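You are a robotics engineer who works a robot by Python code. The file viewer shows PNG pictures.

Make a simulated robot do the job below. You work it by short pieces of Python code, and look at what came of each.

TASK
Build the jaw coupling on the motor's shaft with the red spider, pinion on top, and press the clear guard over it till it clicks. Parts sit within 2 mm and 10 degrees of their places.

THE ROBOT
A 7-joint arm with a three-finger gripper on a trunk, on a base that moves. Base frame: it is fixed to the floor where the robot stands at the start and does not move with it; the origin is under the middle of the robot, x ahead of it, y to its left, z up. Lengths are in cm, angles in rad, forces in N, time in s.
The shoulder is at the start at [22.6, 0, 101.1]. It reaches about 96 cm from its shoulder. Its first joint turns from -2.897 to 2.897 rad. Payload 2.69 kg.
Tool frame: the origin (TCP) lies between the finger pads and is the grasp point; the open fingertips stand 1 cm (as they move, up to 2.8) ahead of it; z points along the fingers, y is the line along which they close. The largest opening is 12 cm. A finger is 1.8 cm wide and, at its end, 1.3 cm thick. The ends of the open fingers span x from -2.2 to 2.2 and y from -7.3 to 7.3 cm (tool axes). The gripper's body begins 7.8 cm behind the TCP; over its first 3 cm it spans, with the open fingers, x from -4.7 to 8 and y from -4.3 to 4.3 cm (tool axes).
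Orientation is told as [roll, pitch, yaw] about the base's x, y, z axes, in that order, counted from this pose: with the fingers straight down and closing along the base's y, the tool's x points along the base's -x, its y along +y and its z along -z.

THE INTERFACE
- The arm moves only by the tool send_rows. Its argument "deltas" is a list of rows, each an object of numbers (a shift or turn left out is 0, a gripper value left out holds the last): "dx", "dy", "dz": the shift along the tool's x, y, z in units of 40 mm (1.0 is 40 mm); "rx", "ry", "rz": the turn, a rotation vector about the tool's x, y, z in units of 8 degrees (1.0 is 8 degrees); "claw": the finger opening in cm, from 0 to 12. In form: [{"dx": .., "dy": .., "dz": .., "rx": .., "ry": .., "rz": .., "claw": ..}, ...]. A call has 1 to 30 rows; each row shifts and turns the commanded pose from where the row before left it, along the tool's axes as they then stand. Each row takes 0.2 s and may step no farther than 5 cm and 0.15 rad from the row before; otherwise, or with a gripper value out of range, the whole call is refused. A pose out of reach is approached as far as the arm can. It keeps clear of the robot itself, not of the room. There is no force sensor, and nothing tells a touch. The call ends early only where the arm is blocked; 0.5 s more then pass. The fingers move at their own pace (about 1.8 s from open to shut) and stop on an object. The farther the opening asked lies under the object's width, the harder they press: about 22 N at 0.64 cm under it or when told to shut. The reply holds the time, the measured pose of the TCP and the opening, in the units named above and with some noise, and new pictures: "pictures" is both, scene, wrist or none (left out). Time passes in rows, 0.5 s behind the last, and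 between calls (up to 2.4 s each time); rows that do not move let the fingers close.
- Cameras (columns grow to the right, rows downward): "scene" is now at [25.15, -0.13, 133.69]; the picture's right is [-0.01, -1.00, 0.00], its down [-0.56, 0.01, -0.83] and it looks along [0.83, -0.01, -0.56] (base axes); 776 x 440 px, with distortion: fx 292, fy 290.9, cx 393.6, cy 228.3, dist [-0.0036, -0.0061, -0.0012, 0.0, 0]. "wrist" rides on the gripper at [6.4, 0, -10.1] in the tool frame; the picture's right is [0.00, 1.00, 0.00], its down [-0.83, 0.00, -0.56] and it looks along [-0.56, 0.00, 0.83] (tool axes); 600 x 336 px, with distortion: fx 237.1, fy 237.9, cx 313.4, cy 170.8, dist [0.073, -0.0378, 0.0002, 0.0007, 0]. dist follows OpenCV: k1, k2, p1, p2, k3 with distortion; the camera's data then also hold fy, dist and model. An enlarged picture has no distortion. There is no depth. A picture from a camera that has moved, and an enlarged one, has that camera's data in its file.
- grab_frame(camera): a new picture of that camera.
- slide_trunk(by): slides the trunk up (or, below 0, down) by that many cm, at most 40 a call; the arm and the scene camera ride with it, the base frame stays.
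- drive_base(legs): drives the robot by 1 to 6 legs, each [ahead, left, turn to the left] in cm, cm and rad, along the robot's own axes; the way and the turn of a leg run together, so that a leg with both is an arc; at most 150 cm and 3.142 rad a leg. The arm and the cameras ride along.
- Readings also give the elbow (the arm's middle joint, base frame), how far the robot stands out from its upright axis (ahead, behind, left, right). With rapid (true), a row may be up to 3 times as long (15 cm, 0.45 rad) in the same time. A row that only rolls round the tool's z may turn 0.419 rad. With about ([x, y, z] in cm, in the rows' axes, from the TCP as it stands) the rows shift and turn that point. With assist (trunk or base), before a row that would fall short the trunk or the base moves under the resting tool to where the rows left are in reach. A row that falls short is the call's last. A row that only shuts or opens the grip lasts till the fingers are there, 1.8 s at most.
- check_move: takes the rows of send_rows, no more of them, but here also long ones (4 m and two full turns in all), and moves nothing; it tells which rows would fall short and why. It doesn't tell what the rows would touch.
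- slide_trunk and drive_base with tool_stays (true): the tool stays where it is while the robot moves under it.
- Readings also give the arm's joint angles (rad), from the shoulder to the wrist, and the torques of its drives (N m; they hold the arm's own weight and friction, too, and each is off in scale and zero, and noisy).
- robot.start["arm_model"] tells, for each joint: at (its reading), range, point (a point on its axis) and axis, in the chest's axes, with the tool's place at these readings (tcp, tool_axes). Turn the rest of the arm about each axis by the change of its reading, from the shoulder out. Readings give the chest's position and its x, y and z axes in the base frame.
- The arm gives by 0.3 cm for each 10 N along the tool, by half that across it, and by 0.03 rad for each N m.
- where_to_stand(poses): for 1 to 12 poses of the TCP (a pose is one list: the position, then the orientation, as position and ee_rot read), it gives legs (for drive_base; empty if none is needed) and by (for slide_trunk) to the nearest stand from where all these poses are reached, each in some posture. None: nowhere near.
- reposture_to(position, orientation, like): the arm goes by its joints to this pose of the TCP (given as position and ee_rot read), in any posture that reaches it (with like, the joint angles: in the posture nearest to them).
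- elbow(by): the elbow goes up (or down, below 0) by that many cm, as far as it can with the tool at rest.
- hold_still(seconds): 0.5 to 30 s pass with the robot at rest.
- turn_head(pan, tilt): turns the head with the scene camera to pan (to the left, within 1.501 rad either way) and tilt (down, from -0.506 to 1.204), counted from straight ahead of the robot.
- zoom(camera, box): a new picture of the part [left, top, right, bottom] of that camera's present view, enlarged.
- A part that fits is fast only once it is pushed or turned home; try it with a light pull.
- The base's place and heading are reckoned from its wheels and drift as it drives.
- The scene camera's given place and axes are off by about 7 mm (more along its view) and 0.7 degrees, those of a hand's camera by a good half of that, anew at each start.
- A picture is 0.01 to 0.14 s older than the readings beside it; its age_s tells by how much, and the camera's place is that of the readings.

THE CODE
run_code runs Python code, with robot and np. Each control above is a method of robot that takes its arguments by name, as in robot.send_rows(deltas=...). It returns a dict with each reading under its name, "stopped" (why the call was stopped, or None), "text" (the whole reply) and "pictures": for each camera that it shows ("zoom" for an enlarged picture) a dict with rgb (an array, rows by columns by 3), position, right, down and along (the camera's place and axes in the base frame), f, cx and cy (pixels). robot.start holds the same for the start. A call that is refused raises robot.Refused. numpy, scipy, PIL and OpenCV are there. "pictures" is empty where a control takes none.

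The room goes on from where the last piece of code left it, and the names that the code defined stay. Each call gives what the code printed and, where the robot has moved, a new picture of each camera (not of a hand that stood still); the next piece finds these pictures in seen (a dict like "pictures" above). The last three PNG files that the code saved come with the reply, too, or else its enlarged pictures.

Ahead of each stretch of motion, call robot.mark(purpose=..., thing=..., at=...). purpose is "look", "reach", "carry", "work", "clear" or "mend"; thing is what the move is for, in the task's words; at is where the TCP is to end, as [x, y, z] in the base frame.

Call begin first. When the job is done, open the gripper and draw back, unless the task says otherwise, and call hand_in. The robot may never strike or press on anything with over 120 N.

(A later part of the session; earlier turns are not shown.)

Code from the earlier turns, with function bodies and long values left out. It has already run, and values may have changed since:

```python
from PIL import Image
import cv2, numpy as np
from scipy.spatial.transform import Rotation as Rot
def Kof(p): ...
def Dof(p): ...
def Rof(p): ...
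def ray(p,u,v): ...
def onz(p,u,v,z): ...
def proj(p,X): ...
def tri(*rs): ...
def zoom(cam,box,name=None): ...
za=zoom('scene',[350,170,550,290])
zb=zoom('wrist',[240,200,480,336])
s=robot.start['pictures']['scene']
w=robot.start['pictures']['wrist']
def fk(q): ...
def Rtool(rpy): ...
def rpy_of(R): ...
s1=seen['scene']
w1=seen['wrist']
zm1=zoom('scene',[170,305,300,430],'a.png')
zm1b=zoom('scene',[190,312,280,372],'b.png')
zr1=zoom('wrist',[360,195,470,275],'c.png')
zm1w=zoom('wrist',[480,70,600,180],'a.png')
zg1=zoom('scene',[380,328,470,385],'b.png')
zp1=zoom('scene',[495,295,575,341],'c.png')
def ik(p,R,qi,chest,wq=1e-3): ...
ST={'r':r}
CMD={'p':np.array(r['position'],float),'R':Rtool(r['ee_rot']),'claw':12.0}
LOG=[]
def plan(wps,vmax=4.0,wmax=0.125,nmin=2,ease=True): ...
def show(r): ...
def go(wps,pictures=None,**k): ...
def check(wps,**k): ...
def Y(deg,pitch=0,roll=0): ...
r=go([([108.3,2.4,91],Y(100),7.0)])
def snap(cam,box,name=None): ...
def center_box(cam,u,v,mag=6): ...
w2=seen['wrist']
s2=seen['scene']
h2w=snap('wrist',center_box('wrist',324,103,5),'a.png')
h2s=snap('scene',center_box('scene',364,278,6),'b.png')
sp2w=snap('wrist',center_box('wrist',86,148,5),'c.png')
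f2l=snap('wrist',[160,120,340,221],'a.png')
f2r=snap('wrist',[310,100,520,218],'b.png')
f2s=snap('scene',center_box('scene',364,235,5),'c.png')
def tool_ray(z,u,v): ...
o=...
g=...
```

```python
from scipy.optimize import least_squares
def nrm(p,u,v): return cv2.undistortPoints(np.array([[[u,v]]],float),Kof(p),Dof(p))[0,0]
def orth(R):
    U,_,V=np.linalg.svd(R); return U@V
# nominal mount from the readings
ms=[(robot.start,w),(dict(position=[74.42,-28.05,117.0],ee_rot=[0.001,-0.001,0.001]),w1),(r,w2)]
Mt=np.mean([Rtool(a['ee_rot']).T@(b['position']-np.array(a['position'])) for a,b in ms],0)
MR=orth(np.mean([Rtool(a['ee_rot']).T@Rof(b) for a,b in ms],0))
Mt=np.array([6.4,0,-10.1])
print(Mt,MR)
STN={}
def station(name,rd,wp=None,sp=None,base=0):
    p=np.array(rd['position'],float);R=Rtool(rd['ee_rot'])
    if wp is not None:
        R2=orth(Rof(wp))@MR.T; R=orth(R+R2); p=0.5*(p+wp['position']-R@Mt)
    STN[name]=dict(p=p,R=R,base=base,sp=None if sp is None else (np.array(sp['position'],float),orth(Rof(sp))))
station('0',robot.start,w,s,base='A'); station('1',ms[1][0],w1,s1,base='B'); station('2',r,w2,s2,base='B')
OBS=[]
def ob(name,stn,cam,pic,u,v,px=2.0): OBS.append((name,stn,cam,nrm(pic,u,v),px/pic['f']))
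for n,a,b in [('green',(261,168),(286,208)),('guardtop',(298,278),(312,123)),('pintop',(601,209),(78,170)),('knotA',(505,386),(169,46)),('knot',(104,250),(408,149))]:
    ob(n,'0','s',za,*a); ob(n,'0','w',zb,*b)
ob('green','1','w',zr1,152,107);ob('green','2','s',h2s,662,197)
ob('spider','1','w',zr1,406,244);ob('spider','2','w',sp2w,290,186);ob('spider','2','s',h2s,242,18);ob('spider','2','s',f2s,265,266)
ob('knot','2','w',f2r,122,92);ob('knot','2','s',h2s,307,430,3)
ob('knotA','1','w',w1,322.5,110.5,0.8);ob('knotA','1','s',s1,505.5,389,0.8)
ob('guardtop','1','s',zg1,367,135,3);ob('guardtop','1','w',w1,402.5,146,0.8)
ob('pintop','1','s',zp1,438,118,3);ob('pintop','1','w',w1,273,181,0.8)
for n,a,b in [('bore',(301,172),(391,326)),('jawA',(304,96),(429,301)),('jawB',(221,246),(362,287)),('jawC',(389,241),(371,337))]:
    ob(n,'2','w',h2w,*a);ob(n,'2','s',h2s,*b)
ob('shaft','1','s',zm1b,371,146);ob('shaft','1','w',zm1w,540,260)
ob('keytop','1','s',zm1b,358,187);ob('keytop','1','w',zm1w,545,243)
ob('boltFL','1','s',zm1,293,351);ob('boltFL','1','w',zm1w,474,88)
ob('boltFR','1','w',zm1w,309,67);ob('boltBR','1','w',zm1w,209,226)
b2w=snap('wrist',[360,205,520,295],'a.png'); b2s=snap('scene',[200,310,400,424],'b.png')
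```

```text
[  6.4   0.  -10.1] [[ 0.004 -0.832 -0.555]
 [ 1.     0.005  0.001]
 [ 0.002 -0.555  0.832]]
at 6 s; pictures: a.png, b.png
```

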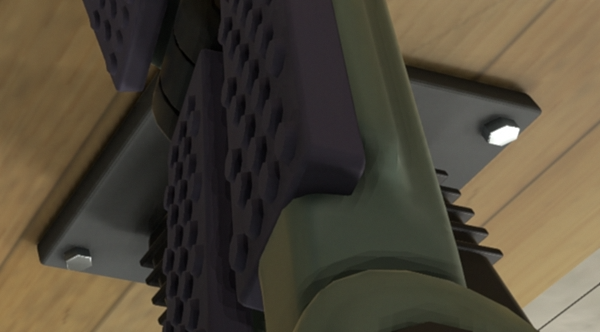

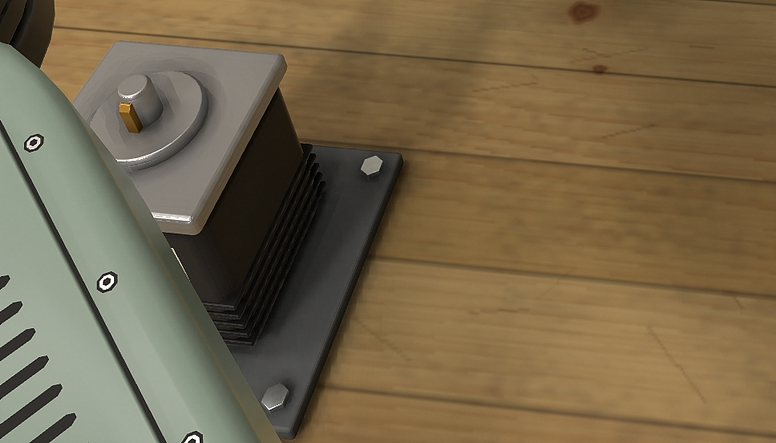

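```python
ob('boltFR','2','w',b2w,505,135);ob('boltBR','2','w',b2w,78,263)
ob('boltFR','2','s',b2s,275,396);ob('boltBR','2','s',b2s,372,165)
ob('knot','2','s',b2s,584,12,3);ob('shaft','2','s',b2s,132,86)
# tool-fixed observations: (station, cam, n, sigma, x, y, zname)
TOB=[]
def tob(stn,cam,pic,u,v,x,y,zn,px=3): TOB.append((stn,cam,nrm(pic,u,v),px/pic['f'],x,y,zn))
for uv,x in [((305,38),.9),((319,125),-.9)]: tob('2','w',f2l,*uv,x,-3.5,'t7')
for uv,x in [((203,31),2.2),((190,112),.4),((183,147),-.4),((173,214),-2.2)]: tob('2','w',f2r,*uv,x,3.5,'t7')
for uv,x,y in [((198.5,144),.9,-6),((207.5,170),-.9,-6),((436,122),2.2,6),((426,151),.4,6),((422,166),-.4,6),((415,190),-2.2,6)]: tob('1','w',w1,*uv,x,y,'t12',px=1.5)
ZP={'t12':(1.0,0.05),'t7':(2.5,1.0)}
CAL={}
def BA(verbose=True):
    names=sorted({o[0] for o in OBS}); stn=list(STN); bases=sorted({STN[k]['base'] for k in stn}-{'B'}); zn=list(ZP)
    def unpack(x):
        i=12; M=x[:6];E=x[6:12]
        S={k:x[i+6*j:i+6*j+6] for j,k in enumerate(stn)}; i+=6*len(stn)
        B={k:x[i+3*j:i+3*j+3] for j,k in enumerate(bases)}; i+=3*len(bases); B['B']=np.zeros(3)
        Z={k:x[i+j] for j,k in enumerate(zn)}; i+=len(zn)
        P={k:x[i+3*j:i+3*j+3] for j,k in enumerate(names)}
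        return M,E,S,B,Z,P
    def poses(x):
        M,E,S,B,Z,P=unpack(x); out={}
        for k in stn:
            b=B[STN[k]['base']]; Rb=Rot.from_rotvec([0,0,b[2]]).as_matrix(); c=np.array([90,10,0.]); tb=np.array([b[0],b[1],0])+c-Rb@c
            R=Rb@Rot.from_rotvec(S[k][3:]).as_matrix()@STN[k]['R']; p=Rb@(STN[k]['p']+S[k][:3])+tb
            out[k,'t']=(p,R); out[k,'w']=(p+R@(Mt+M[:3]),R@Rot.from_rotvec(M[3:]).as_matrix()@MR)
            if STN[k]['sp'] is not None:
                sp,sR=STN[k]['sp']; out[k,'s']=(Rb@(sp+sR@E[:3])+tb,Rb@sR@Rot.from_rotvec(E[3:]).as_matrix())
        return out
    def res(x,det=False):
        M,E,S,B,Z,P=unpack(x); C=poses(x); rr=[]
        for n,k,cam,m,sg in OBS:
            p,R=C[k,cam]; c=R.T@(P[n]-p); rr.append((c[:2]/c[2]-m)/sg)
        for k,cam,m,sg,xx,yy,z in TOB:
            p,R=C[k,cam]; tp,tR=C[k,'t']; c=R.T@(tp+tR@np.array([xx,yy,Z[z]])-p); rr.append((c[:2]/c[2]-m)/sg)
        if det: return rr
        rr+= [M[:3]/0.35,M[3:]/0.006,E[:3]/np.array([.6,.6,1.0]),E[3:]/0.01]
        for k in stn: rr+=[S[k][:3]/0.06,S[k][3:]/0.002]
        for k in bases: rr.append(B[k]/np.array([.6,.6,.008]))
        rr.append(np.array([(Z[k]-ZP[k][0])/ZP[k][1] for k in zn]))
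        return np.concatenate(rr)
    x=np.zeros(12+6*len(stn)+3*len(bases)+len(zn)+3*len(names)); C=poses(x)
    i=12+6*len(stn)+3*len(bases); x[i:i+len(zn)]=[ZP[k][0] for k in zn]; i+=len(zn)
    for j,n in enumerate(names):
        rs=[]
        for o in OBS:
            if o[0]==n:
                p,R=C[o[1],o[2]]; d=R@np.r_[o[3],1]; rs.append((p,d/np.linalg.norm(d)))
        x[i+3*j:i+3*j+3]=tri(*rs)[0]
    sol=least_squares(res,x,loss='soft_l1',f_scale=2,x_scale='jac')
    M,E,S,B,Z,P=unpack(sol.x); cov=np.linalg.pinv(sol.jac.T@sol.jac); sd=np.sqrt(np.diag(cov))
    CAL.update(M=M,E=E,S=S,B=B,Z=Z,P=P,C=poses(sol.x))
    if verbose:
        print('M',M[:3],M[3:]*1000,'sd',sd[:3],sd[3:6]*1000);print('E',E[:3],E[3:]*1000,'sd',sd[6:9],sd[9:12]*1000);print(B,Z)
        for k in stn: print(k,S[k][:3],S[k][3:]*1000)
        for n in names: print(n,P[n])
        for o,e in zip(OBS+TOB,res(sol.x,True)):
            if np.abs(e).max()>1.8: print('  big',o[:3],e)
BA()
```

```text
M [ 0.265 -0.07  -0.144] [-3.485  1.785 -1.79 ] sd [0.051 0.044 0.079] [2.639 3.051 2.916]
E [ 0.606 -0.2   -0.448] [ 3.411 -4.333  5.916] sd [0.374 0.273 0.254] [3.552 4.979 3.96 ]
{'A': array([-0.085, -0.093, -0.002]), 'B': array([0., 0., 0.])} {'t12': np.float64(1.0046849468705192), 't7': np.float64(2.4823738355106424)}
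0 [ 0.004 -0.003  0.01 ] [-0.157 -0.993 -0.067]
1 [-0.001  0.009 -0.005] [ 0.793  0.358 -0.268]
2 [-0.002 -0.    -0.007] [-0.896 -0.111  0.107]
boltBR [95.293 19.816 75.161]
boltFL [82.327 28.754 79.07 ]
boltFR [80.923 16.941 79.127]
bore [107.465   2.257  80.092]
green [116.319  -9.597  78.947]
guardtop [ 89.832 -10.217  84.948]
jawA [107.793   0.663  81.197]
jawB [108.703   3.492  81.128]
jawC [105.808   2.85   81.208]
keytop [86.584 22.127 92.608]
knot [103.998   5.492  77.766]
knotA [ 85.071 -25.918  77.93 ]
pintop [ 98.874 -36.655  84.659]
shaft [87.443 22.122 92.929]
spider [130.563  11.889  79.039]
  big ('boltBR', '1', 'w') [0.726 3.558]
  big ('boltBR', '2', 'w') [  1.06  -98.896]
  big ('boltBR', '2', 's') [-22.34   -0.744]
at 6 s; pictures: none, as the robot has not moved
```

```python
OBS[:]=[o for o in OBS if not(o[0]=='boltBR' and o[1]=='2' and o[2]=='w')]
BA()
from scipy.ndimage import map_coordinates, gaussian_filter
def cal(pic,stn,cam):
    p,R=CAL['C'][stn,cam]; q=dict(pic); q.update(position=p,right=R[:,0],down=R[:,1],along=R[:,2]); return q
def intool(pic):
    M=CAL['M']; R=Rot.from_rotvec(M[3:]).as_matrix()@MR; q=dict(pic); q.update(position=Mt+M[:3],right=R[:,0],down=R[:,1],along=R[:,2]); return q
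def circ(c,rad,ang,n=(0,0,1)):
    a=np.radians(ang); P=np.c_[np.cos(a),np.sin(a),0*a]*rad
    n=np.array(n,float);n/=np.linalg.norm(n); ax=np.cross([0,0,1],n)
    if np.linalg.norm(ax)>1e-9: P=Rot.from_rotvec(ax/np.linalg.norm(ax)*np.arccos(n[2])).apply(P)
    return np.array(c)+P
def draw(pic,curves,name,sc=2,pts=(),gain=1.0):
    im=cv2.resize(np.clip(pic['rgb']*gain,0,255).astype(np.uint8),None,fx=sc,fy=sc,interpolation=cv2.INTER_CUBIC).copy()
    cols=[(0,255,0),(0,255,255),(255,0,255),(255,255,0),(255,80,80),(80,160,255)]
    for i,C in enumerate(curves):
        for u in (proj(pic,C)+0.5)*sc-0.5:
            if np.abs(u).max()<5000: cv2.circle(im,(int(round(u[0])),int(round(u[1]))),1,cols[i%6],-1)
    for u in pts: cv2.circle(im,(int(round((u[0]+.5)*sc-.5)),int(round((u[1]+.5)*sc-.5))),1,(255,0,0),-1)
    Image.fromarray(im).save(name)
A=np.arange(0,360,4.)
c=CAL['P']['bore']
draw(cal(h2w,'2','w'),[circ(c,2.1,A),circ(c,0.75,A),circ(c-[0,0,2.2],2.1,A)],'a.png')
draw(cal(h2s,'2','s'),[circ(c,2.1,A),circ(c,0.75,A),circ(c-[0,0,2.2],2.1,A)],'b.png')
```

```text
M [ 0.303 -0.052 -0.135] [-1.506 -1.166 -2.859] sd [0.051 0.044 0.079] [2.594 3.012 2.913]
E [ 0.428  0.012 -0.367] [ 7.029 -2.913  1.798] sd [0.362 0.271 0.25 ] [3.526 4.835 3.899]
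{'A': array([-0.21 , -0.09 , -0.003]), 'B': array([0., 0., 0.])} {'t12': np.float64(1.0032380528294773), 't7': np.float64(2.4732933187890302)}
0 [ 0.004 -0.004  0.009] [-0.234 -0.891 -0.06 ]
1 [-0.006  0.016 -0.006] [0.418 0.769 0.676]
2 [ 0.003 -0.008 -0.003] [-0.077  0.111 -0.416]
boltBR [92.479 15.572 79.253]
boltFL [82.268 28.515 79.135]
boltFR [80.951 16.874 79.155]
bore [107.484   2.264  80.156]
green [116.373  -9.583  79.046]
guardtop [ 89.923 -10.204  84.924]
jawA [107.812   0.67   81.26 ]
jawB [108.716   3.498  81.186]
jawC [105.827   2.856  81.258]
keytop [86.505 22.031 92.584]
knot [104.021   5.495  77.821]
knotA [ 85.216 -25.954  77.906]
pintop [ 99.077 -36.68   84.678]
shaft [87.361 22.029 92.904]
spider [130.52   11.888  79.167]
at 6 s; pictures: a.png, b.png
```

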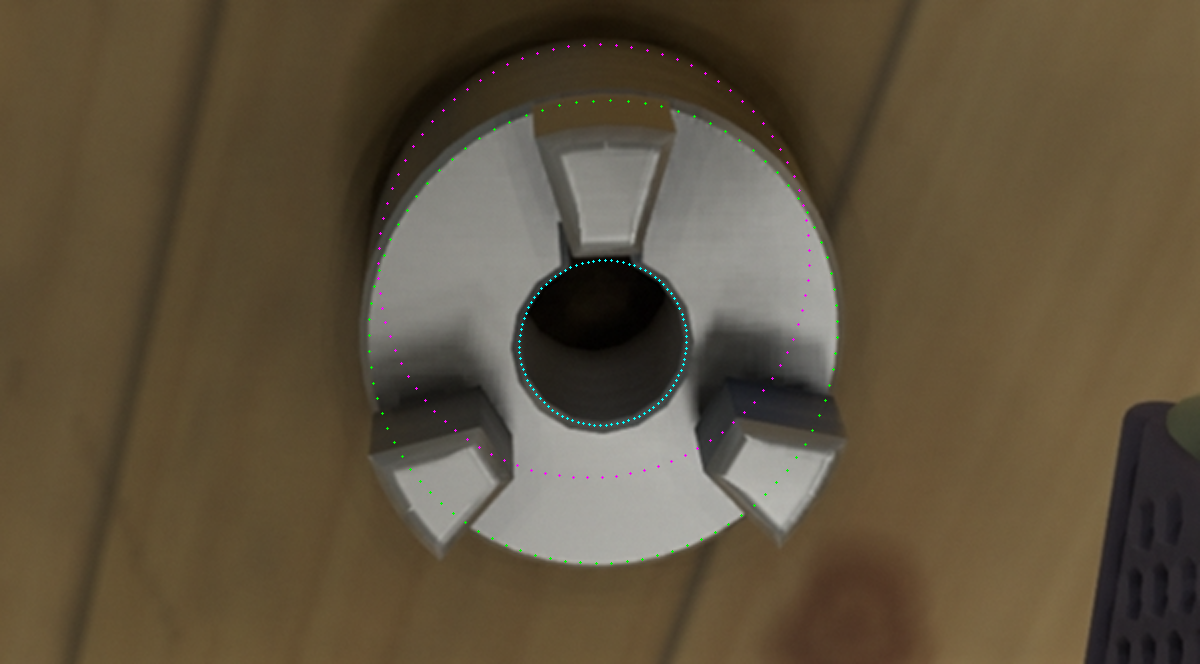

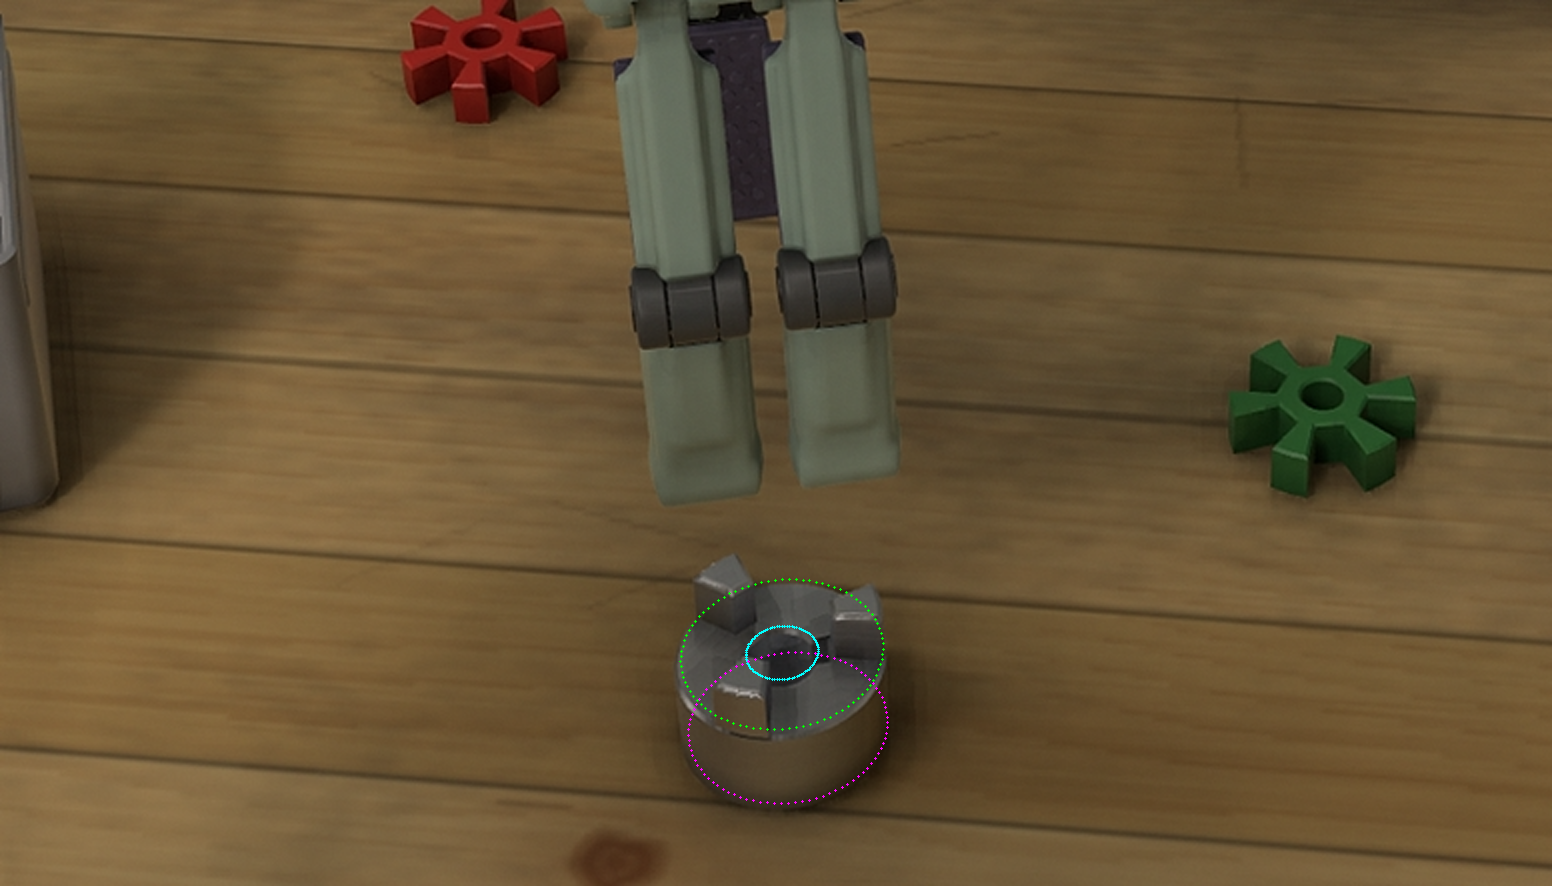

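```python
def resync(p,R):
    # take the estimated true pose as the commanded one, so later rows are relative to it
    CMD['p']=np.array(p,float).copy(); CMD['R']=orth(np.array(R))
print(CAL['C']['2','t'][0],rpy_of(CAL['C']['2','t'][1]))
resync(*CAL['C']['2','t'])
robot.mark(purpose='reach',thing='silver coupling hub',at=[107.47,2.26,81.2])
r=go([([107.47,2.26,86],Y(102.2),6.2),([107.47,2.26,81.2],Y(102.2),None)],vmax=2.5)
```

```text
[108.474   2.303  90.763] [0.005 0.004 1.745]
t 7.7 pos [107.47, 2.34, 81.2] rot [-0.001, -0.002, 1.784] open 6.19 stopped None
  cmd [107.47   2.26  81.2 ] [0.    0.    1.784] q [-0.948, 1.682, 1.581, 1.658, 1.463, 1.552, 0.649] elbow [77.83, 23.33, 104.97] chest [43.95, -4.03, 101.1]
  tau [-0.95, 17.48, -8.92, -0.52, -0.08, -0.17, -0.08]
at 8 s; pictures: scene, wrist
```

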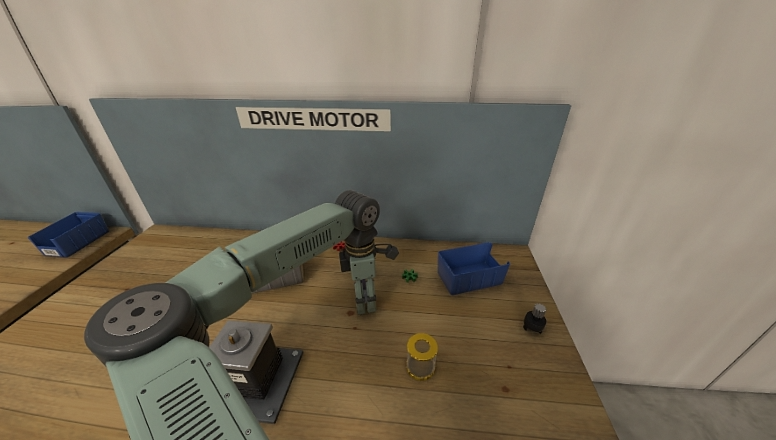

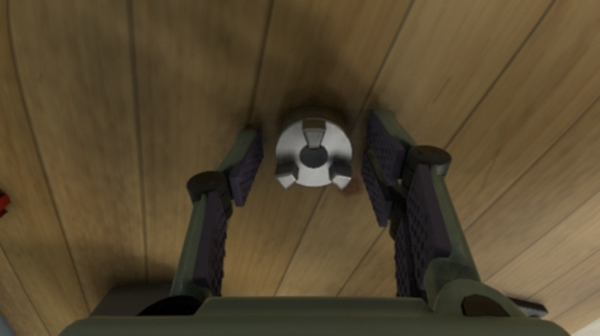

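```python
w3=seen['wrist'];s3=seen['scene'];station('3',r,w3,s3,base='B')
h3w=snap('wrist',center_box('wrist',314,148,3.6),'a.png')
h3s=snap('scene',center_box('scene',364,290,6),'b.png')
def edgepts(pic,P,T,sr=5,sign=0,sig=1.0,chan=None,thr=1.0):
    """P: 3D points, T: the same shifted outward; returns sub-pixel edge points"""
    im=pic['rgb'].astype(float); g=im.mean(2) if chan is None else im@np.array(chan,float); g=gaussian_filter(g,sig)
    U=proj(pic,P); tang=np.gradient(U,axis=0); N=np.c_[tang[:,1],-tang[:,0]]; N/=np.linalg.norm(N,axis=1)[:,None]
    N*=np.sign(np.sum(N*(proj(pic,T)-U),1))[:,None]
    t=np.arange(-sr,sr+.01,.25); out=[]
    for u,n in zip(U,N):
        tg=np.array([-n[1],n[0]])
        pr=np.mean([map_coordinates(g,[u[1]+k*tg[1]+t*n[1],u[0]+k*tg[0]+t*n[0]],order=1,mode='nearest') for k in(-1.5,0,1.5)],0)
        d=np.gradient(pr,t); d=np.abs(d) if sign==0 else d*sign
        i=np.argmax(d)
        if 0<i<len(t)-1 and d[i]>thr and 2<u[0]<g.shape[1]-2 and 2<u[1]<g.shape[0]-2:
            den=d[i-1]-2*d[i]+d[i+1]; out.append(u+n*(t[i]+(0.25*0.5*(d[i-1]-d[i+1])/den if den<0 else 0)))
    return np.array(out).reshape(-1,2)
def arcedges(pic,c,rad,arcs,n=(0,0,1),step=2.,**k):
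    return np.vstack([edgepts(pic,circ(c,rad,np.arange(a,b+.01,step),n),circ(c,rad+.05,np.arange(a,b+.01,step),n),**k) for a,b in arcs])
def rays(pic,U):
    m=cv2.undistortPoints(np.array(U,float).reshape(-1,1,2),Kof(pic),Dof(pic))[:,0]
    return np.array(pic['position'],float),np.c_[m,np.ones(len(m))]@Rof(pic).T
def circres(pic,U,c,rad,n=(0,0,1)):
    o,D=rays(pic,U); n=np.array(n,float); n/=np.linalg.norm(n); t=((c-o)@n)/(D@n); X=o+D*t[:,None]
    return np.linalg.norm(X-c,axis=1)-rad
c=CAL['P']['bore']
tp=STN['3']['p'];tR=STN['3']['R']; ct=tR.T@(c-tp); print(ct)
draw(intool(h3w),[circ(ct,2.12,A),circ(ct,0.8,A),circ(ct+[0,0,2.25],2.12,A)],'a.png')
```

```text
[0.068 0.007 1.109]
at 8 s; pictures: b.png, a.png
```

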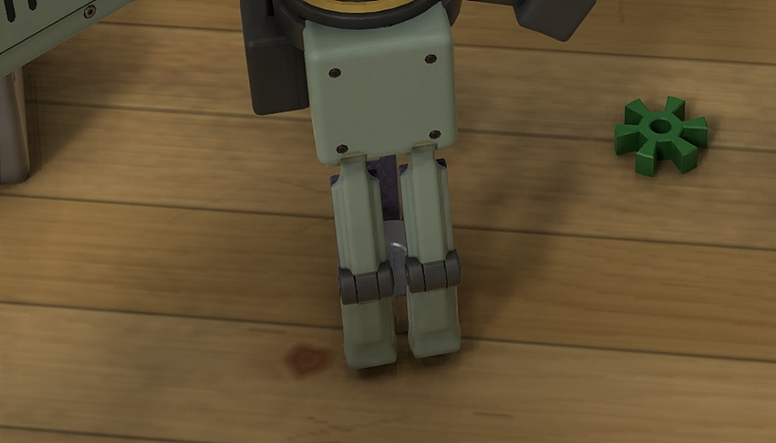

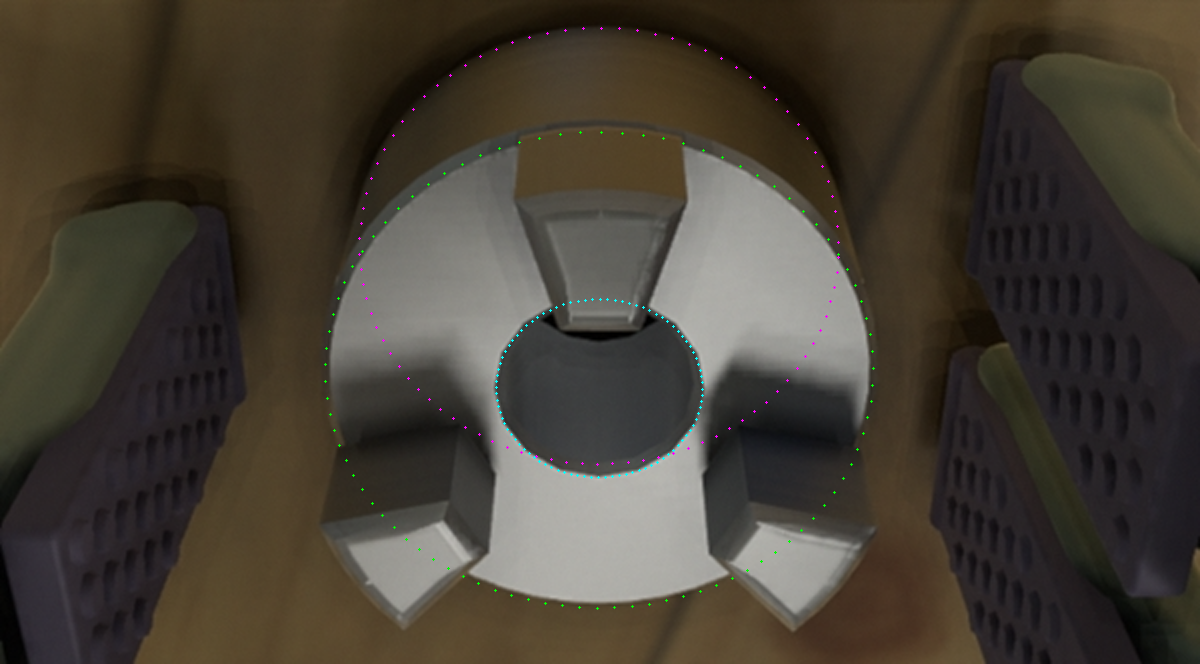

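```python
def grip(c,extra=1):
    r=robot.send_rows(deltas=[dict(claw=float(c))]+[dict(dx=0.0)]*extra); CMD['claw']=c; ST['r']=r; LOG.append(r); show(r); return r
r=grip(3.3,0)
h4w=snap('wrist',center_box('wrist',314,148,3.6))
draw(intool(h4w),[circ(ct,2.09,A),circ(ct,0.8,A),circ(ct+[0,0,2.25],2.12,A)],'a.png')
```

```text
t 8.7 pos [107.47, 2.34, 81.2] rot [-0.001, -0.002, 1.784] open 4.33 stopped None
  cmd [107.47   2.26  81.2 ] [0.    0.    1.784] q [-0.948, 1.684, 1.581, 1.658, 1.463, 1.552, 0.651] elbow [77.83, 23.33, 104.97] chest [43.95, -4.03, 101.1]
  tau [-0.49, 17.38, -8.83, -0.89, -0.14, -0.06, -0.05]
at 9 s; pictures: scene, wrist, a.png
```

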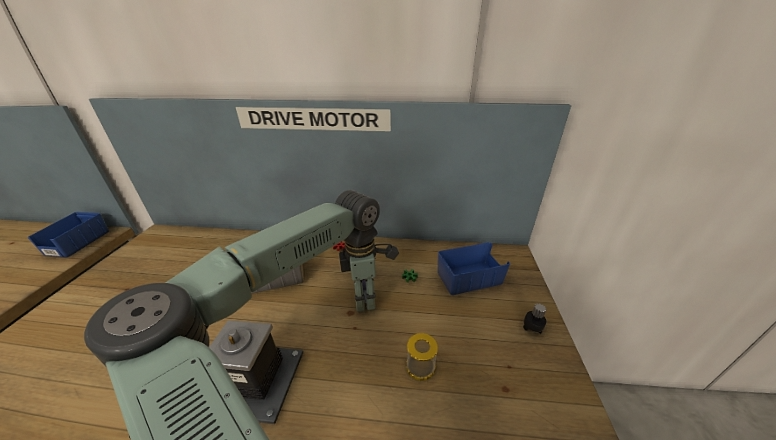

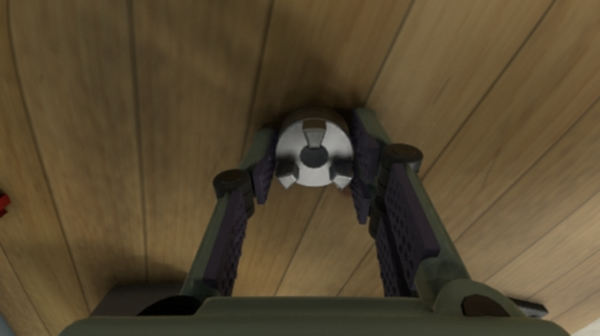

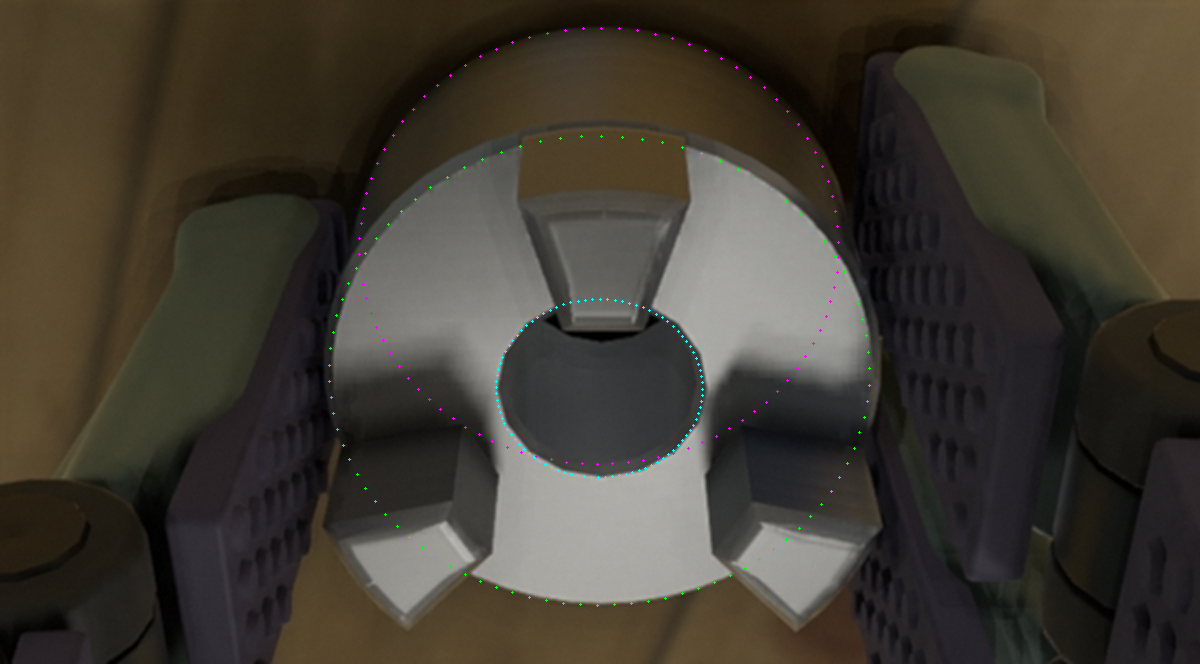

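```python
for n,uv in [('key near bottom L',(363,234)),('key near bottom R',(385,235)),('key top L',(347,196)),('key top R',(366,197))]:
    print(n,onz(cal(zm1b,'1','s'),*uv,90.7 if 'bottom' in n else 92.5))
wps=[([107.0,2.7,87],Y(98),None),([99,10.5,99],Y(55),None),([87.4,22.0,103],Y(0),None)]
check(wps)
robot.mark(purpose='carry',thing='silver coupling hub',at=[87.4,22.0,94.1])
r=go(wps)
```

```text
key near bottom L [86.62  22.552 90.7  ]
key near bottom R [86.586 22.029 90.7  ]
key top L [86.336 22.228 92.5  ]
key top R [86.304 21.786 92.5  ]
18 every row is in reach
t 12.7 pos [87.1, 22.09, 103.15] rot [0.001, -0.004, 0.006] open 4.33 stopped None
  cmd [ 87.4  22.  103. ] [0. 0. 0.] q [-1.644, 1.862, 1.101, 1.84, 1.143, 1.916, 2.796] elbow [54.73, 30.24, 112.99] chest [43.95, -4.02, 101.1]
  tau [-0.45, 14.55, -7.71, -2.93, 0.02, -0.17, -0.1]
at 13 s; pictures: scene, wrist
```

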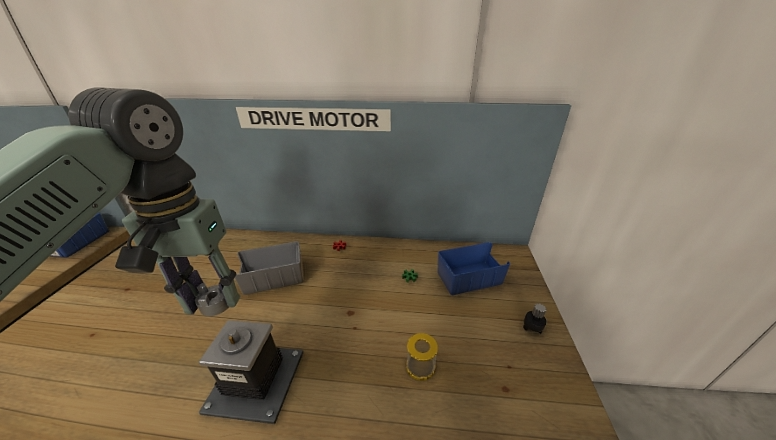

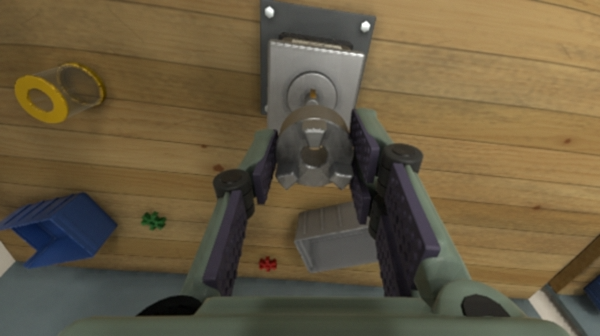

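```python
w5=seen['wrist'];s5=seen['scene'];station('5',r,w5,s5,base='B')
m5w=snap('wrist',center_box('wrist',313,92,6),'a.png')
h5w=snap('wrist',center_box('wrist',314,148,3.6))
m5s=snap('scene',center_box('scene',225,320,5.5),'b.png')
p5w=snap('wrist',[200,0,430,129],'c.png')
g5w=snap('wrist',center_box('wrist',60,92,4.5)); sp5w=snap('wrist',center_box('wrist',268,264,6)); gr5w=snap('wrist',center_box('wrist',185,195,4))
sp5s=snap('scene',center_box('scene',372,270,6)); m5s2=snap('scene',center_box('scene',250,375,4))
```

```text
at 13 s; pictures: a.png, b.png, c.png
```

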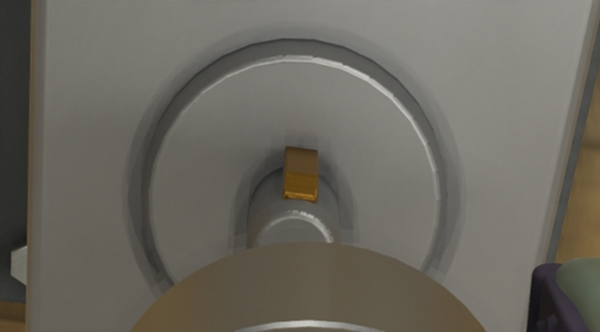

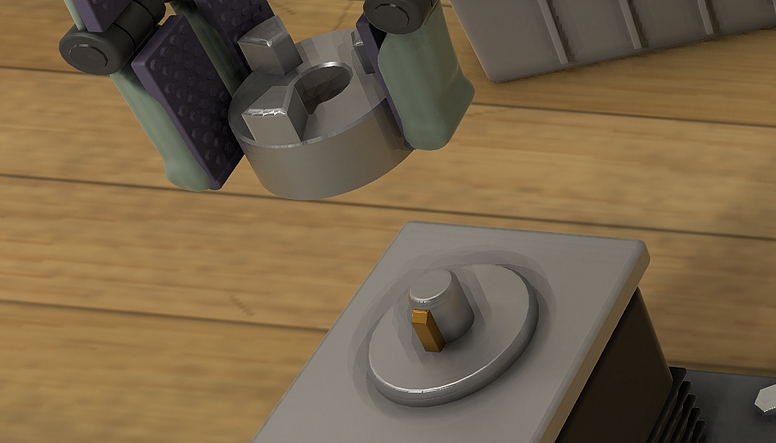

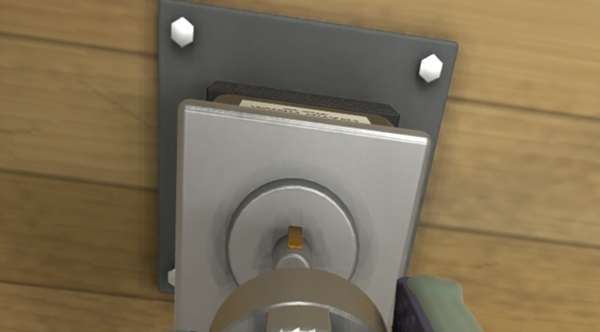

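```python
def mont(pics,name,cols=2):
    H=max(p['rgb'].shape[0] for p in pics);W=max(p['rgb'].shape[1] for p in pics)
    rows=(len(pics)+cols-1)//cols; im=np.zeros((H*rows,W*cols,3),np.uint8)
    for i,p in enumerate(pics): a=p['rgb']; im[(i//cols)*H:(i//cols)*H+a.shape[0],(i%cols)*W:(i%cols)*W+a.shape[1]]=a
    Image.fromarray(im).save(name); print(W,H)
mont([g5w,sp5w,gr5w,h5w],'a.png')
mont([sp5s,m5s2],'b.png',1)
```

```text
600 332
776 443
at 13 s; pictures: a.png, b.png
```

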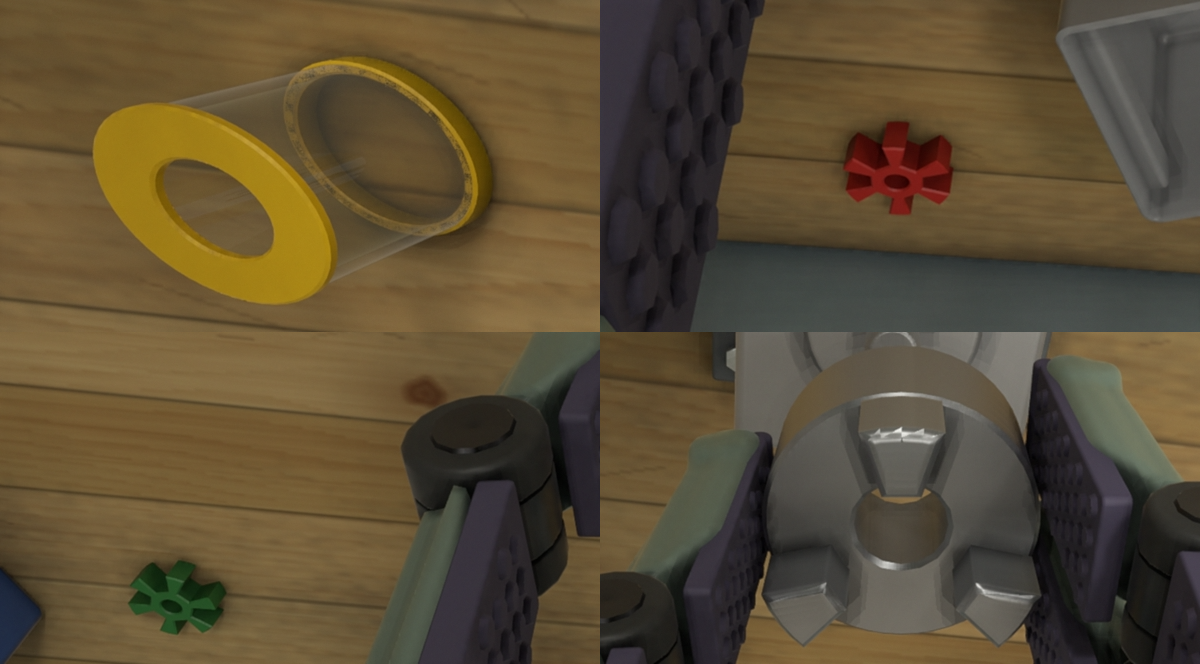

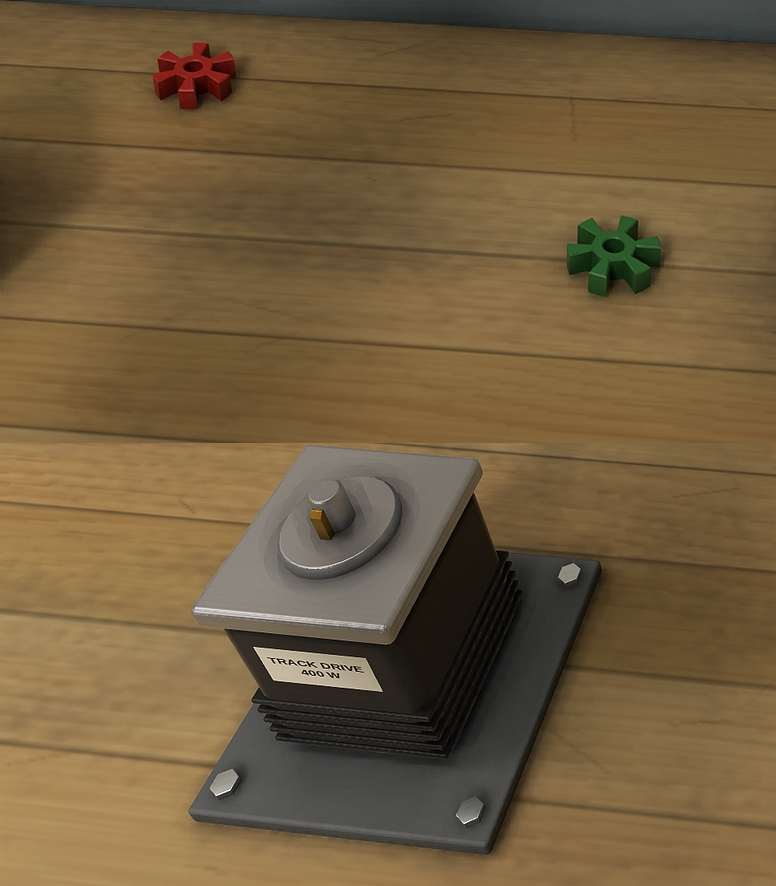

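```python
ob('guardtop','5','w',g5w,212,208,3);ob('spider','5','w',sp5w,298,182);ob('green','5','w',gr5w,173,274);ob('knot','5','w',gr5w,424,60)
ob('spider','5','s',sp5s,193,66);ob('green','5','s',sp5s,613,245)
ob('boltFL','5','s',m5s2,224,338);ob('boltFR','5','s',m5s2,469,366);ob('boltBR','5','s',m5s2,569,130)
ob('boltFR','5','w',p5w,182,31);ob('boltFL','5','w',p5w,431,68)
ob('shaft','5','s',m5s,430,286);ob('keybotL','5','s',m5s,426,351);ob('keybotR','5','s',m5s,442,352)
ob('keybotL','5','w',m5w,318,150);ob('keybotR','5','w',m5w,286,147.5)
ob('bore','3','w',h3w,299.5,193.5);ob('knot','3','s',h3s,308,361,3)
ob('bore5','5','w',h5w,301,193.5);ob('bore5','5','s',m5s,325,85,3)
BA()
P=CAL['P'];sh=P['shaft']
cw=cal(m5w,'5','w');cs=cal(m5s,'5','s');ch=cal(h5w,'5','w')
zb_=P['keybotL'][2]
cur=[circ(sh,0.6,A),circ([sh[0],sh[1],zb_],2.4,A),circ([sh[0],sh[1],zb_],0.7,A),circ(P['bore5'],2.09,A),circ(P['bore5']-[0,0,2.25],2.15,A)]
draw(cw,cur,'a.png');draw(cs,cur,'b.png')
```

```text
M [ 0.295 -0.049 -0.14 ] [-1.417 -0.515 -2.633] sd [0.046 0.04  0.078] [2.319 2.327 2.098]
E [ 0.505  0.082 -0.296] [ 7.306 -4.083  2.1  ] sd [0.257 0.191 0.142] [2.645 3.402 3.005]
{'A': array([-0.258, -0.101, -0.003]), 'B': array([0., 0., 0.])} {'t12': np.float64(1.0028698832020484), 't7': np.float64(2.4741353137166806)}
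0 [ 0.004 -0.002  0.008] [-0.146 -0.884  0.056]
1 [-0.005  0.014 -0.008] [0.154 0.575 0.836]
2 [ 0.002 -0.014 -0.005] [-0.217  0.205 -0.641]
3 [-0.     0.004  0.002] [ 0.004  0.    -0.   ]
5 [-0.     0.003  0.003] [ 0.072  0.145 -0.097]
boltBR [92.473 15.576 79.2  ]
boltFL [82.253 28.445 79.163]
boltFR [80.953 16.876 79.135]
bore [107.479   2.266  80.108]
bore5 [ 87.274  22.186 101.608]
green [116.502  -9.546  78.894]
guardtop [ 89.971 -10.2    84.8  ]
jawA [107.806   0.67   81.215]
jawB [108.714   3.503  81.139]
jawC [105.82    2.858  81.218]
keybotL [86.5   22.385 90.807]
keybotR [86.476 21.889 90.781]
keytop [86.474 21.979 92.578]
knot [103.994   5.505  77.749]
knotA [ 85.266 -25.963  77.768]
pintop [ 99.191 -36.72   84.503]
shaft [87.326 21.986 92.887]
spider [130.683  11.982  78.992]
at 13 s; pictures: a.png, b.png
```

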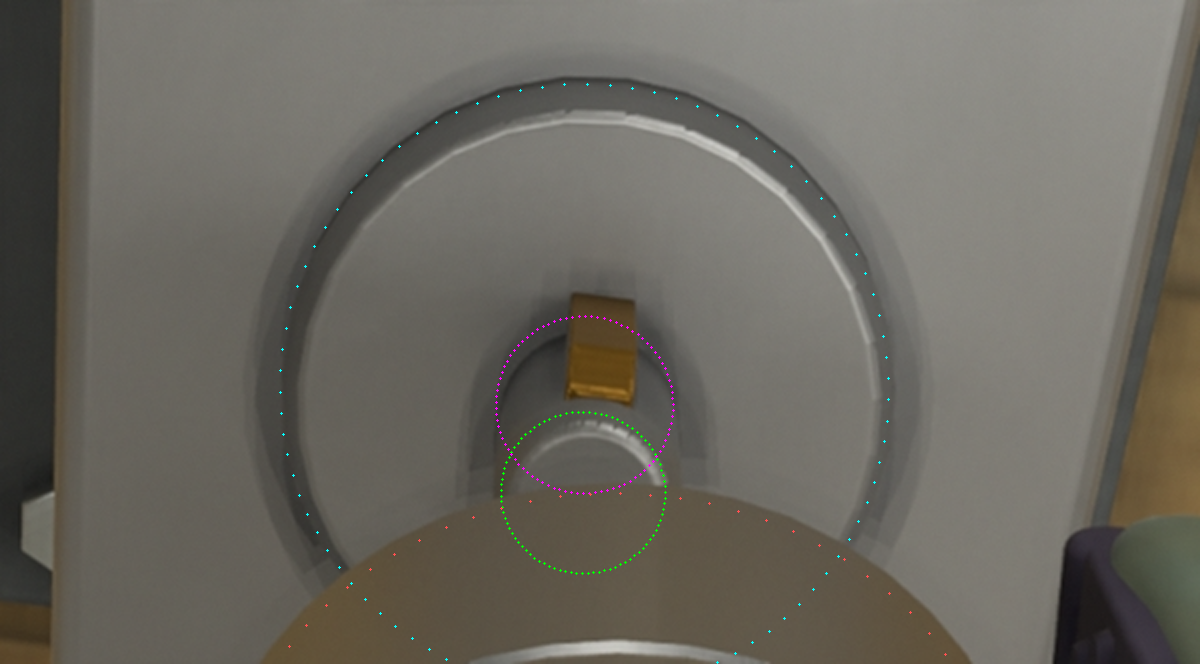

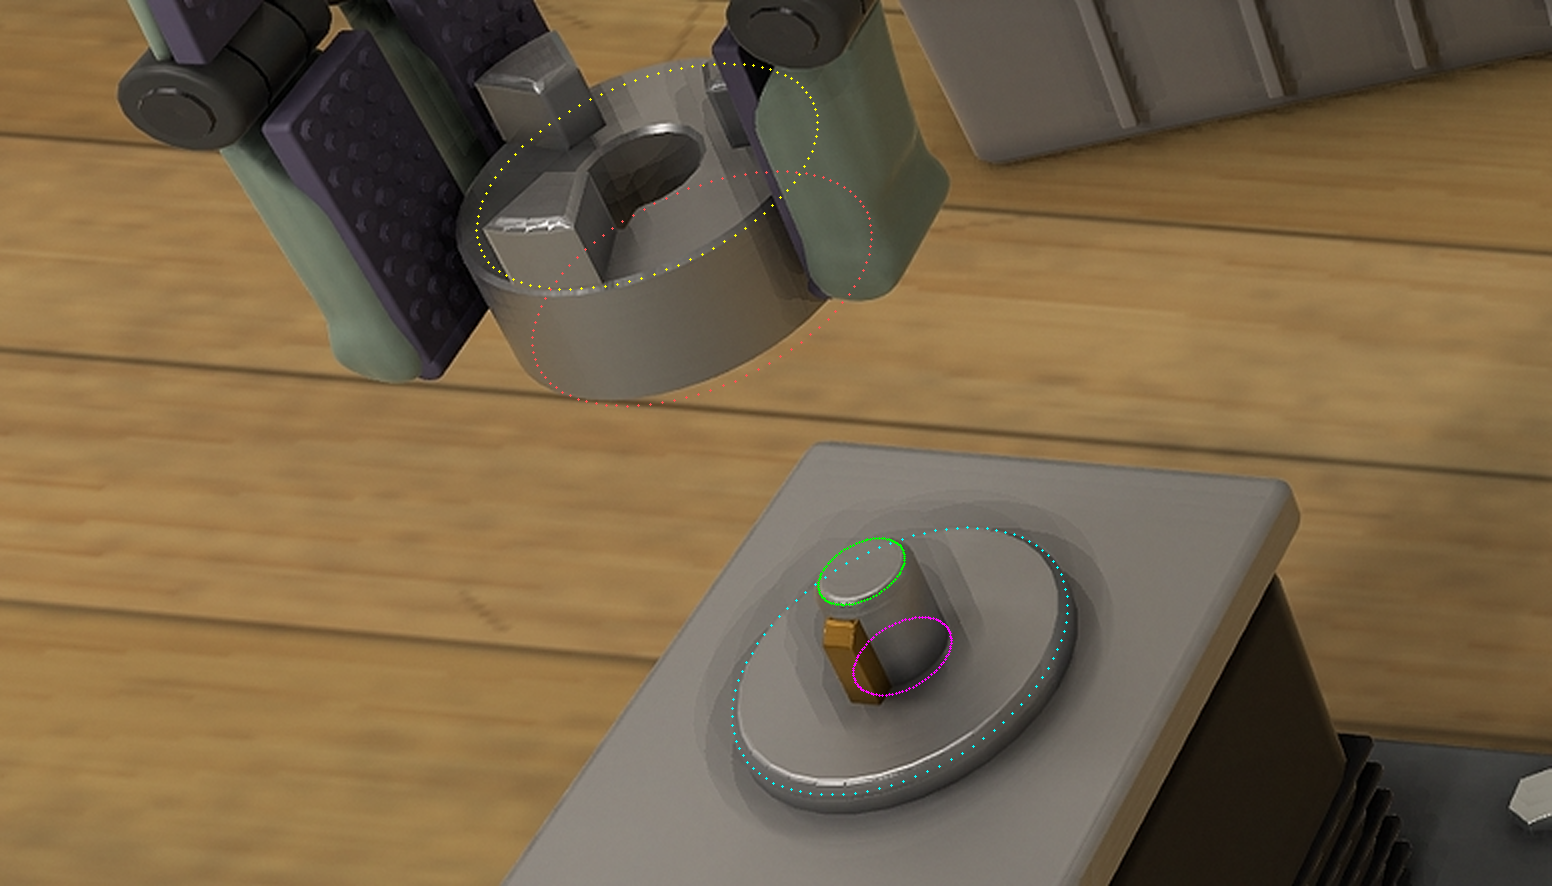

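```python
def fitc(specs,x0,free,iters=(8,4,2.5),verbose=True):
    """specs: (pic, fn(x)->(c,rad[,n]), arcs, edge kwargs); x0 dict"""
    x=dict(x0)
    for sr in iters:
        E=[]
        for pic,fn,arcs,k in specs:
            g=fn(x); E.append(arcedges(pic,g[0],g[1],arcs,n=(g[2] if len(g)>2 else (0,0,1)),sr=sr,**k))
        def f(v):
            y=dict(x); y.update(zip(free,v))
            return np.concatenate([circres(sp[0],U,*[np.array(a,float) for a in sp[1](y)]) for sp,U in zip(specs,E)])
        sol=least_squares(f,[x[k] for k in free],loss='cauchy',f_scale=0.015); x.update(zip(free,sol.x))
    if verbose: print({k:round(float(v),3) for k,v in x.items()},'rms',np.round(np.median(np.abs(sol.fun)),4),[len(e) for e in E])
    return x,E
bot=lambda x:([x['x'],x['y'],x['z']],x['r'])
xb,E=fitc([(cw,bot,[(100,255)],dict(sign=1)),(cs,bot,[(170,300)],dict(sign=1))],dict(x=87.38,y=22.02,z=90.35,r=2.37),['x','y','z','r'],iters=(5,3,2))
top=lambda x:([x['x'],x['y'],x['z']],x['r'])
xt,E2=fitc([(cw,top,[(60,100),(215,300)],dict(sign=-1)),(cs,top,[(255,345)],dict(sign=-1))],dict(x=87.38,y=22.02,z=90.8,r=2.28),['x','y','z','r'],iters=(4,3,2))
cur=[circ([xb['x'],xb['y'],xb['z']],xb['r'],A),circ([xt['x'],xt['y'],xt['z']],xt['r'],A),circ([xt['x'],xt['y'],92.88],0.55,A),circ([xt['x'],xt['y'],xt['z']],0.68,A)]
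draw(cw,cur,'a.png',pts=np.vstack([E[0],E2[0]]));draw(cs,cur,'b.png',pts=np.vstack([E[1],E2[1]]))
```

```text
{'x': 87.4, 'y': 22.02, 'z': 90.228, 'r': 2.424} rms 0.0064 [75, 66]
{'x': 87.399, 'y': 22.001, 'z': 90.872, 'r': 2.266} rms 0.0062 [54, 46]
at 13 s; pictures: a.png, b.png
```

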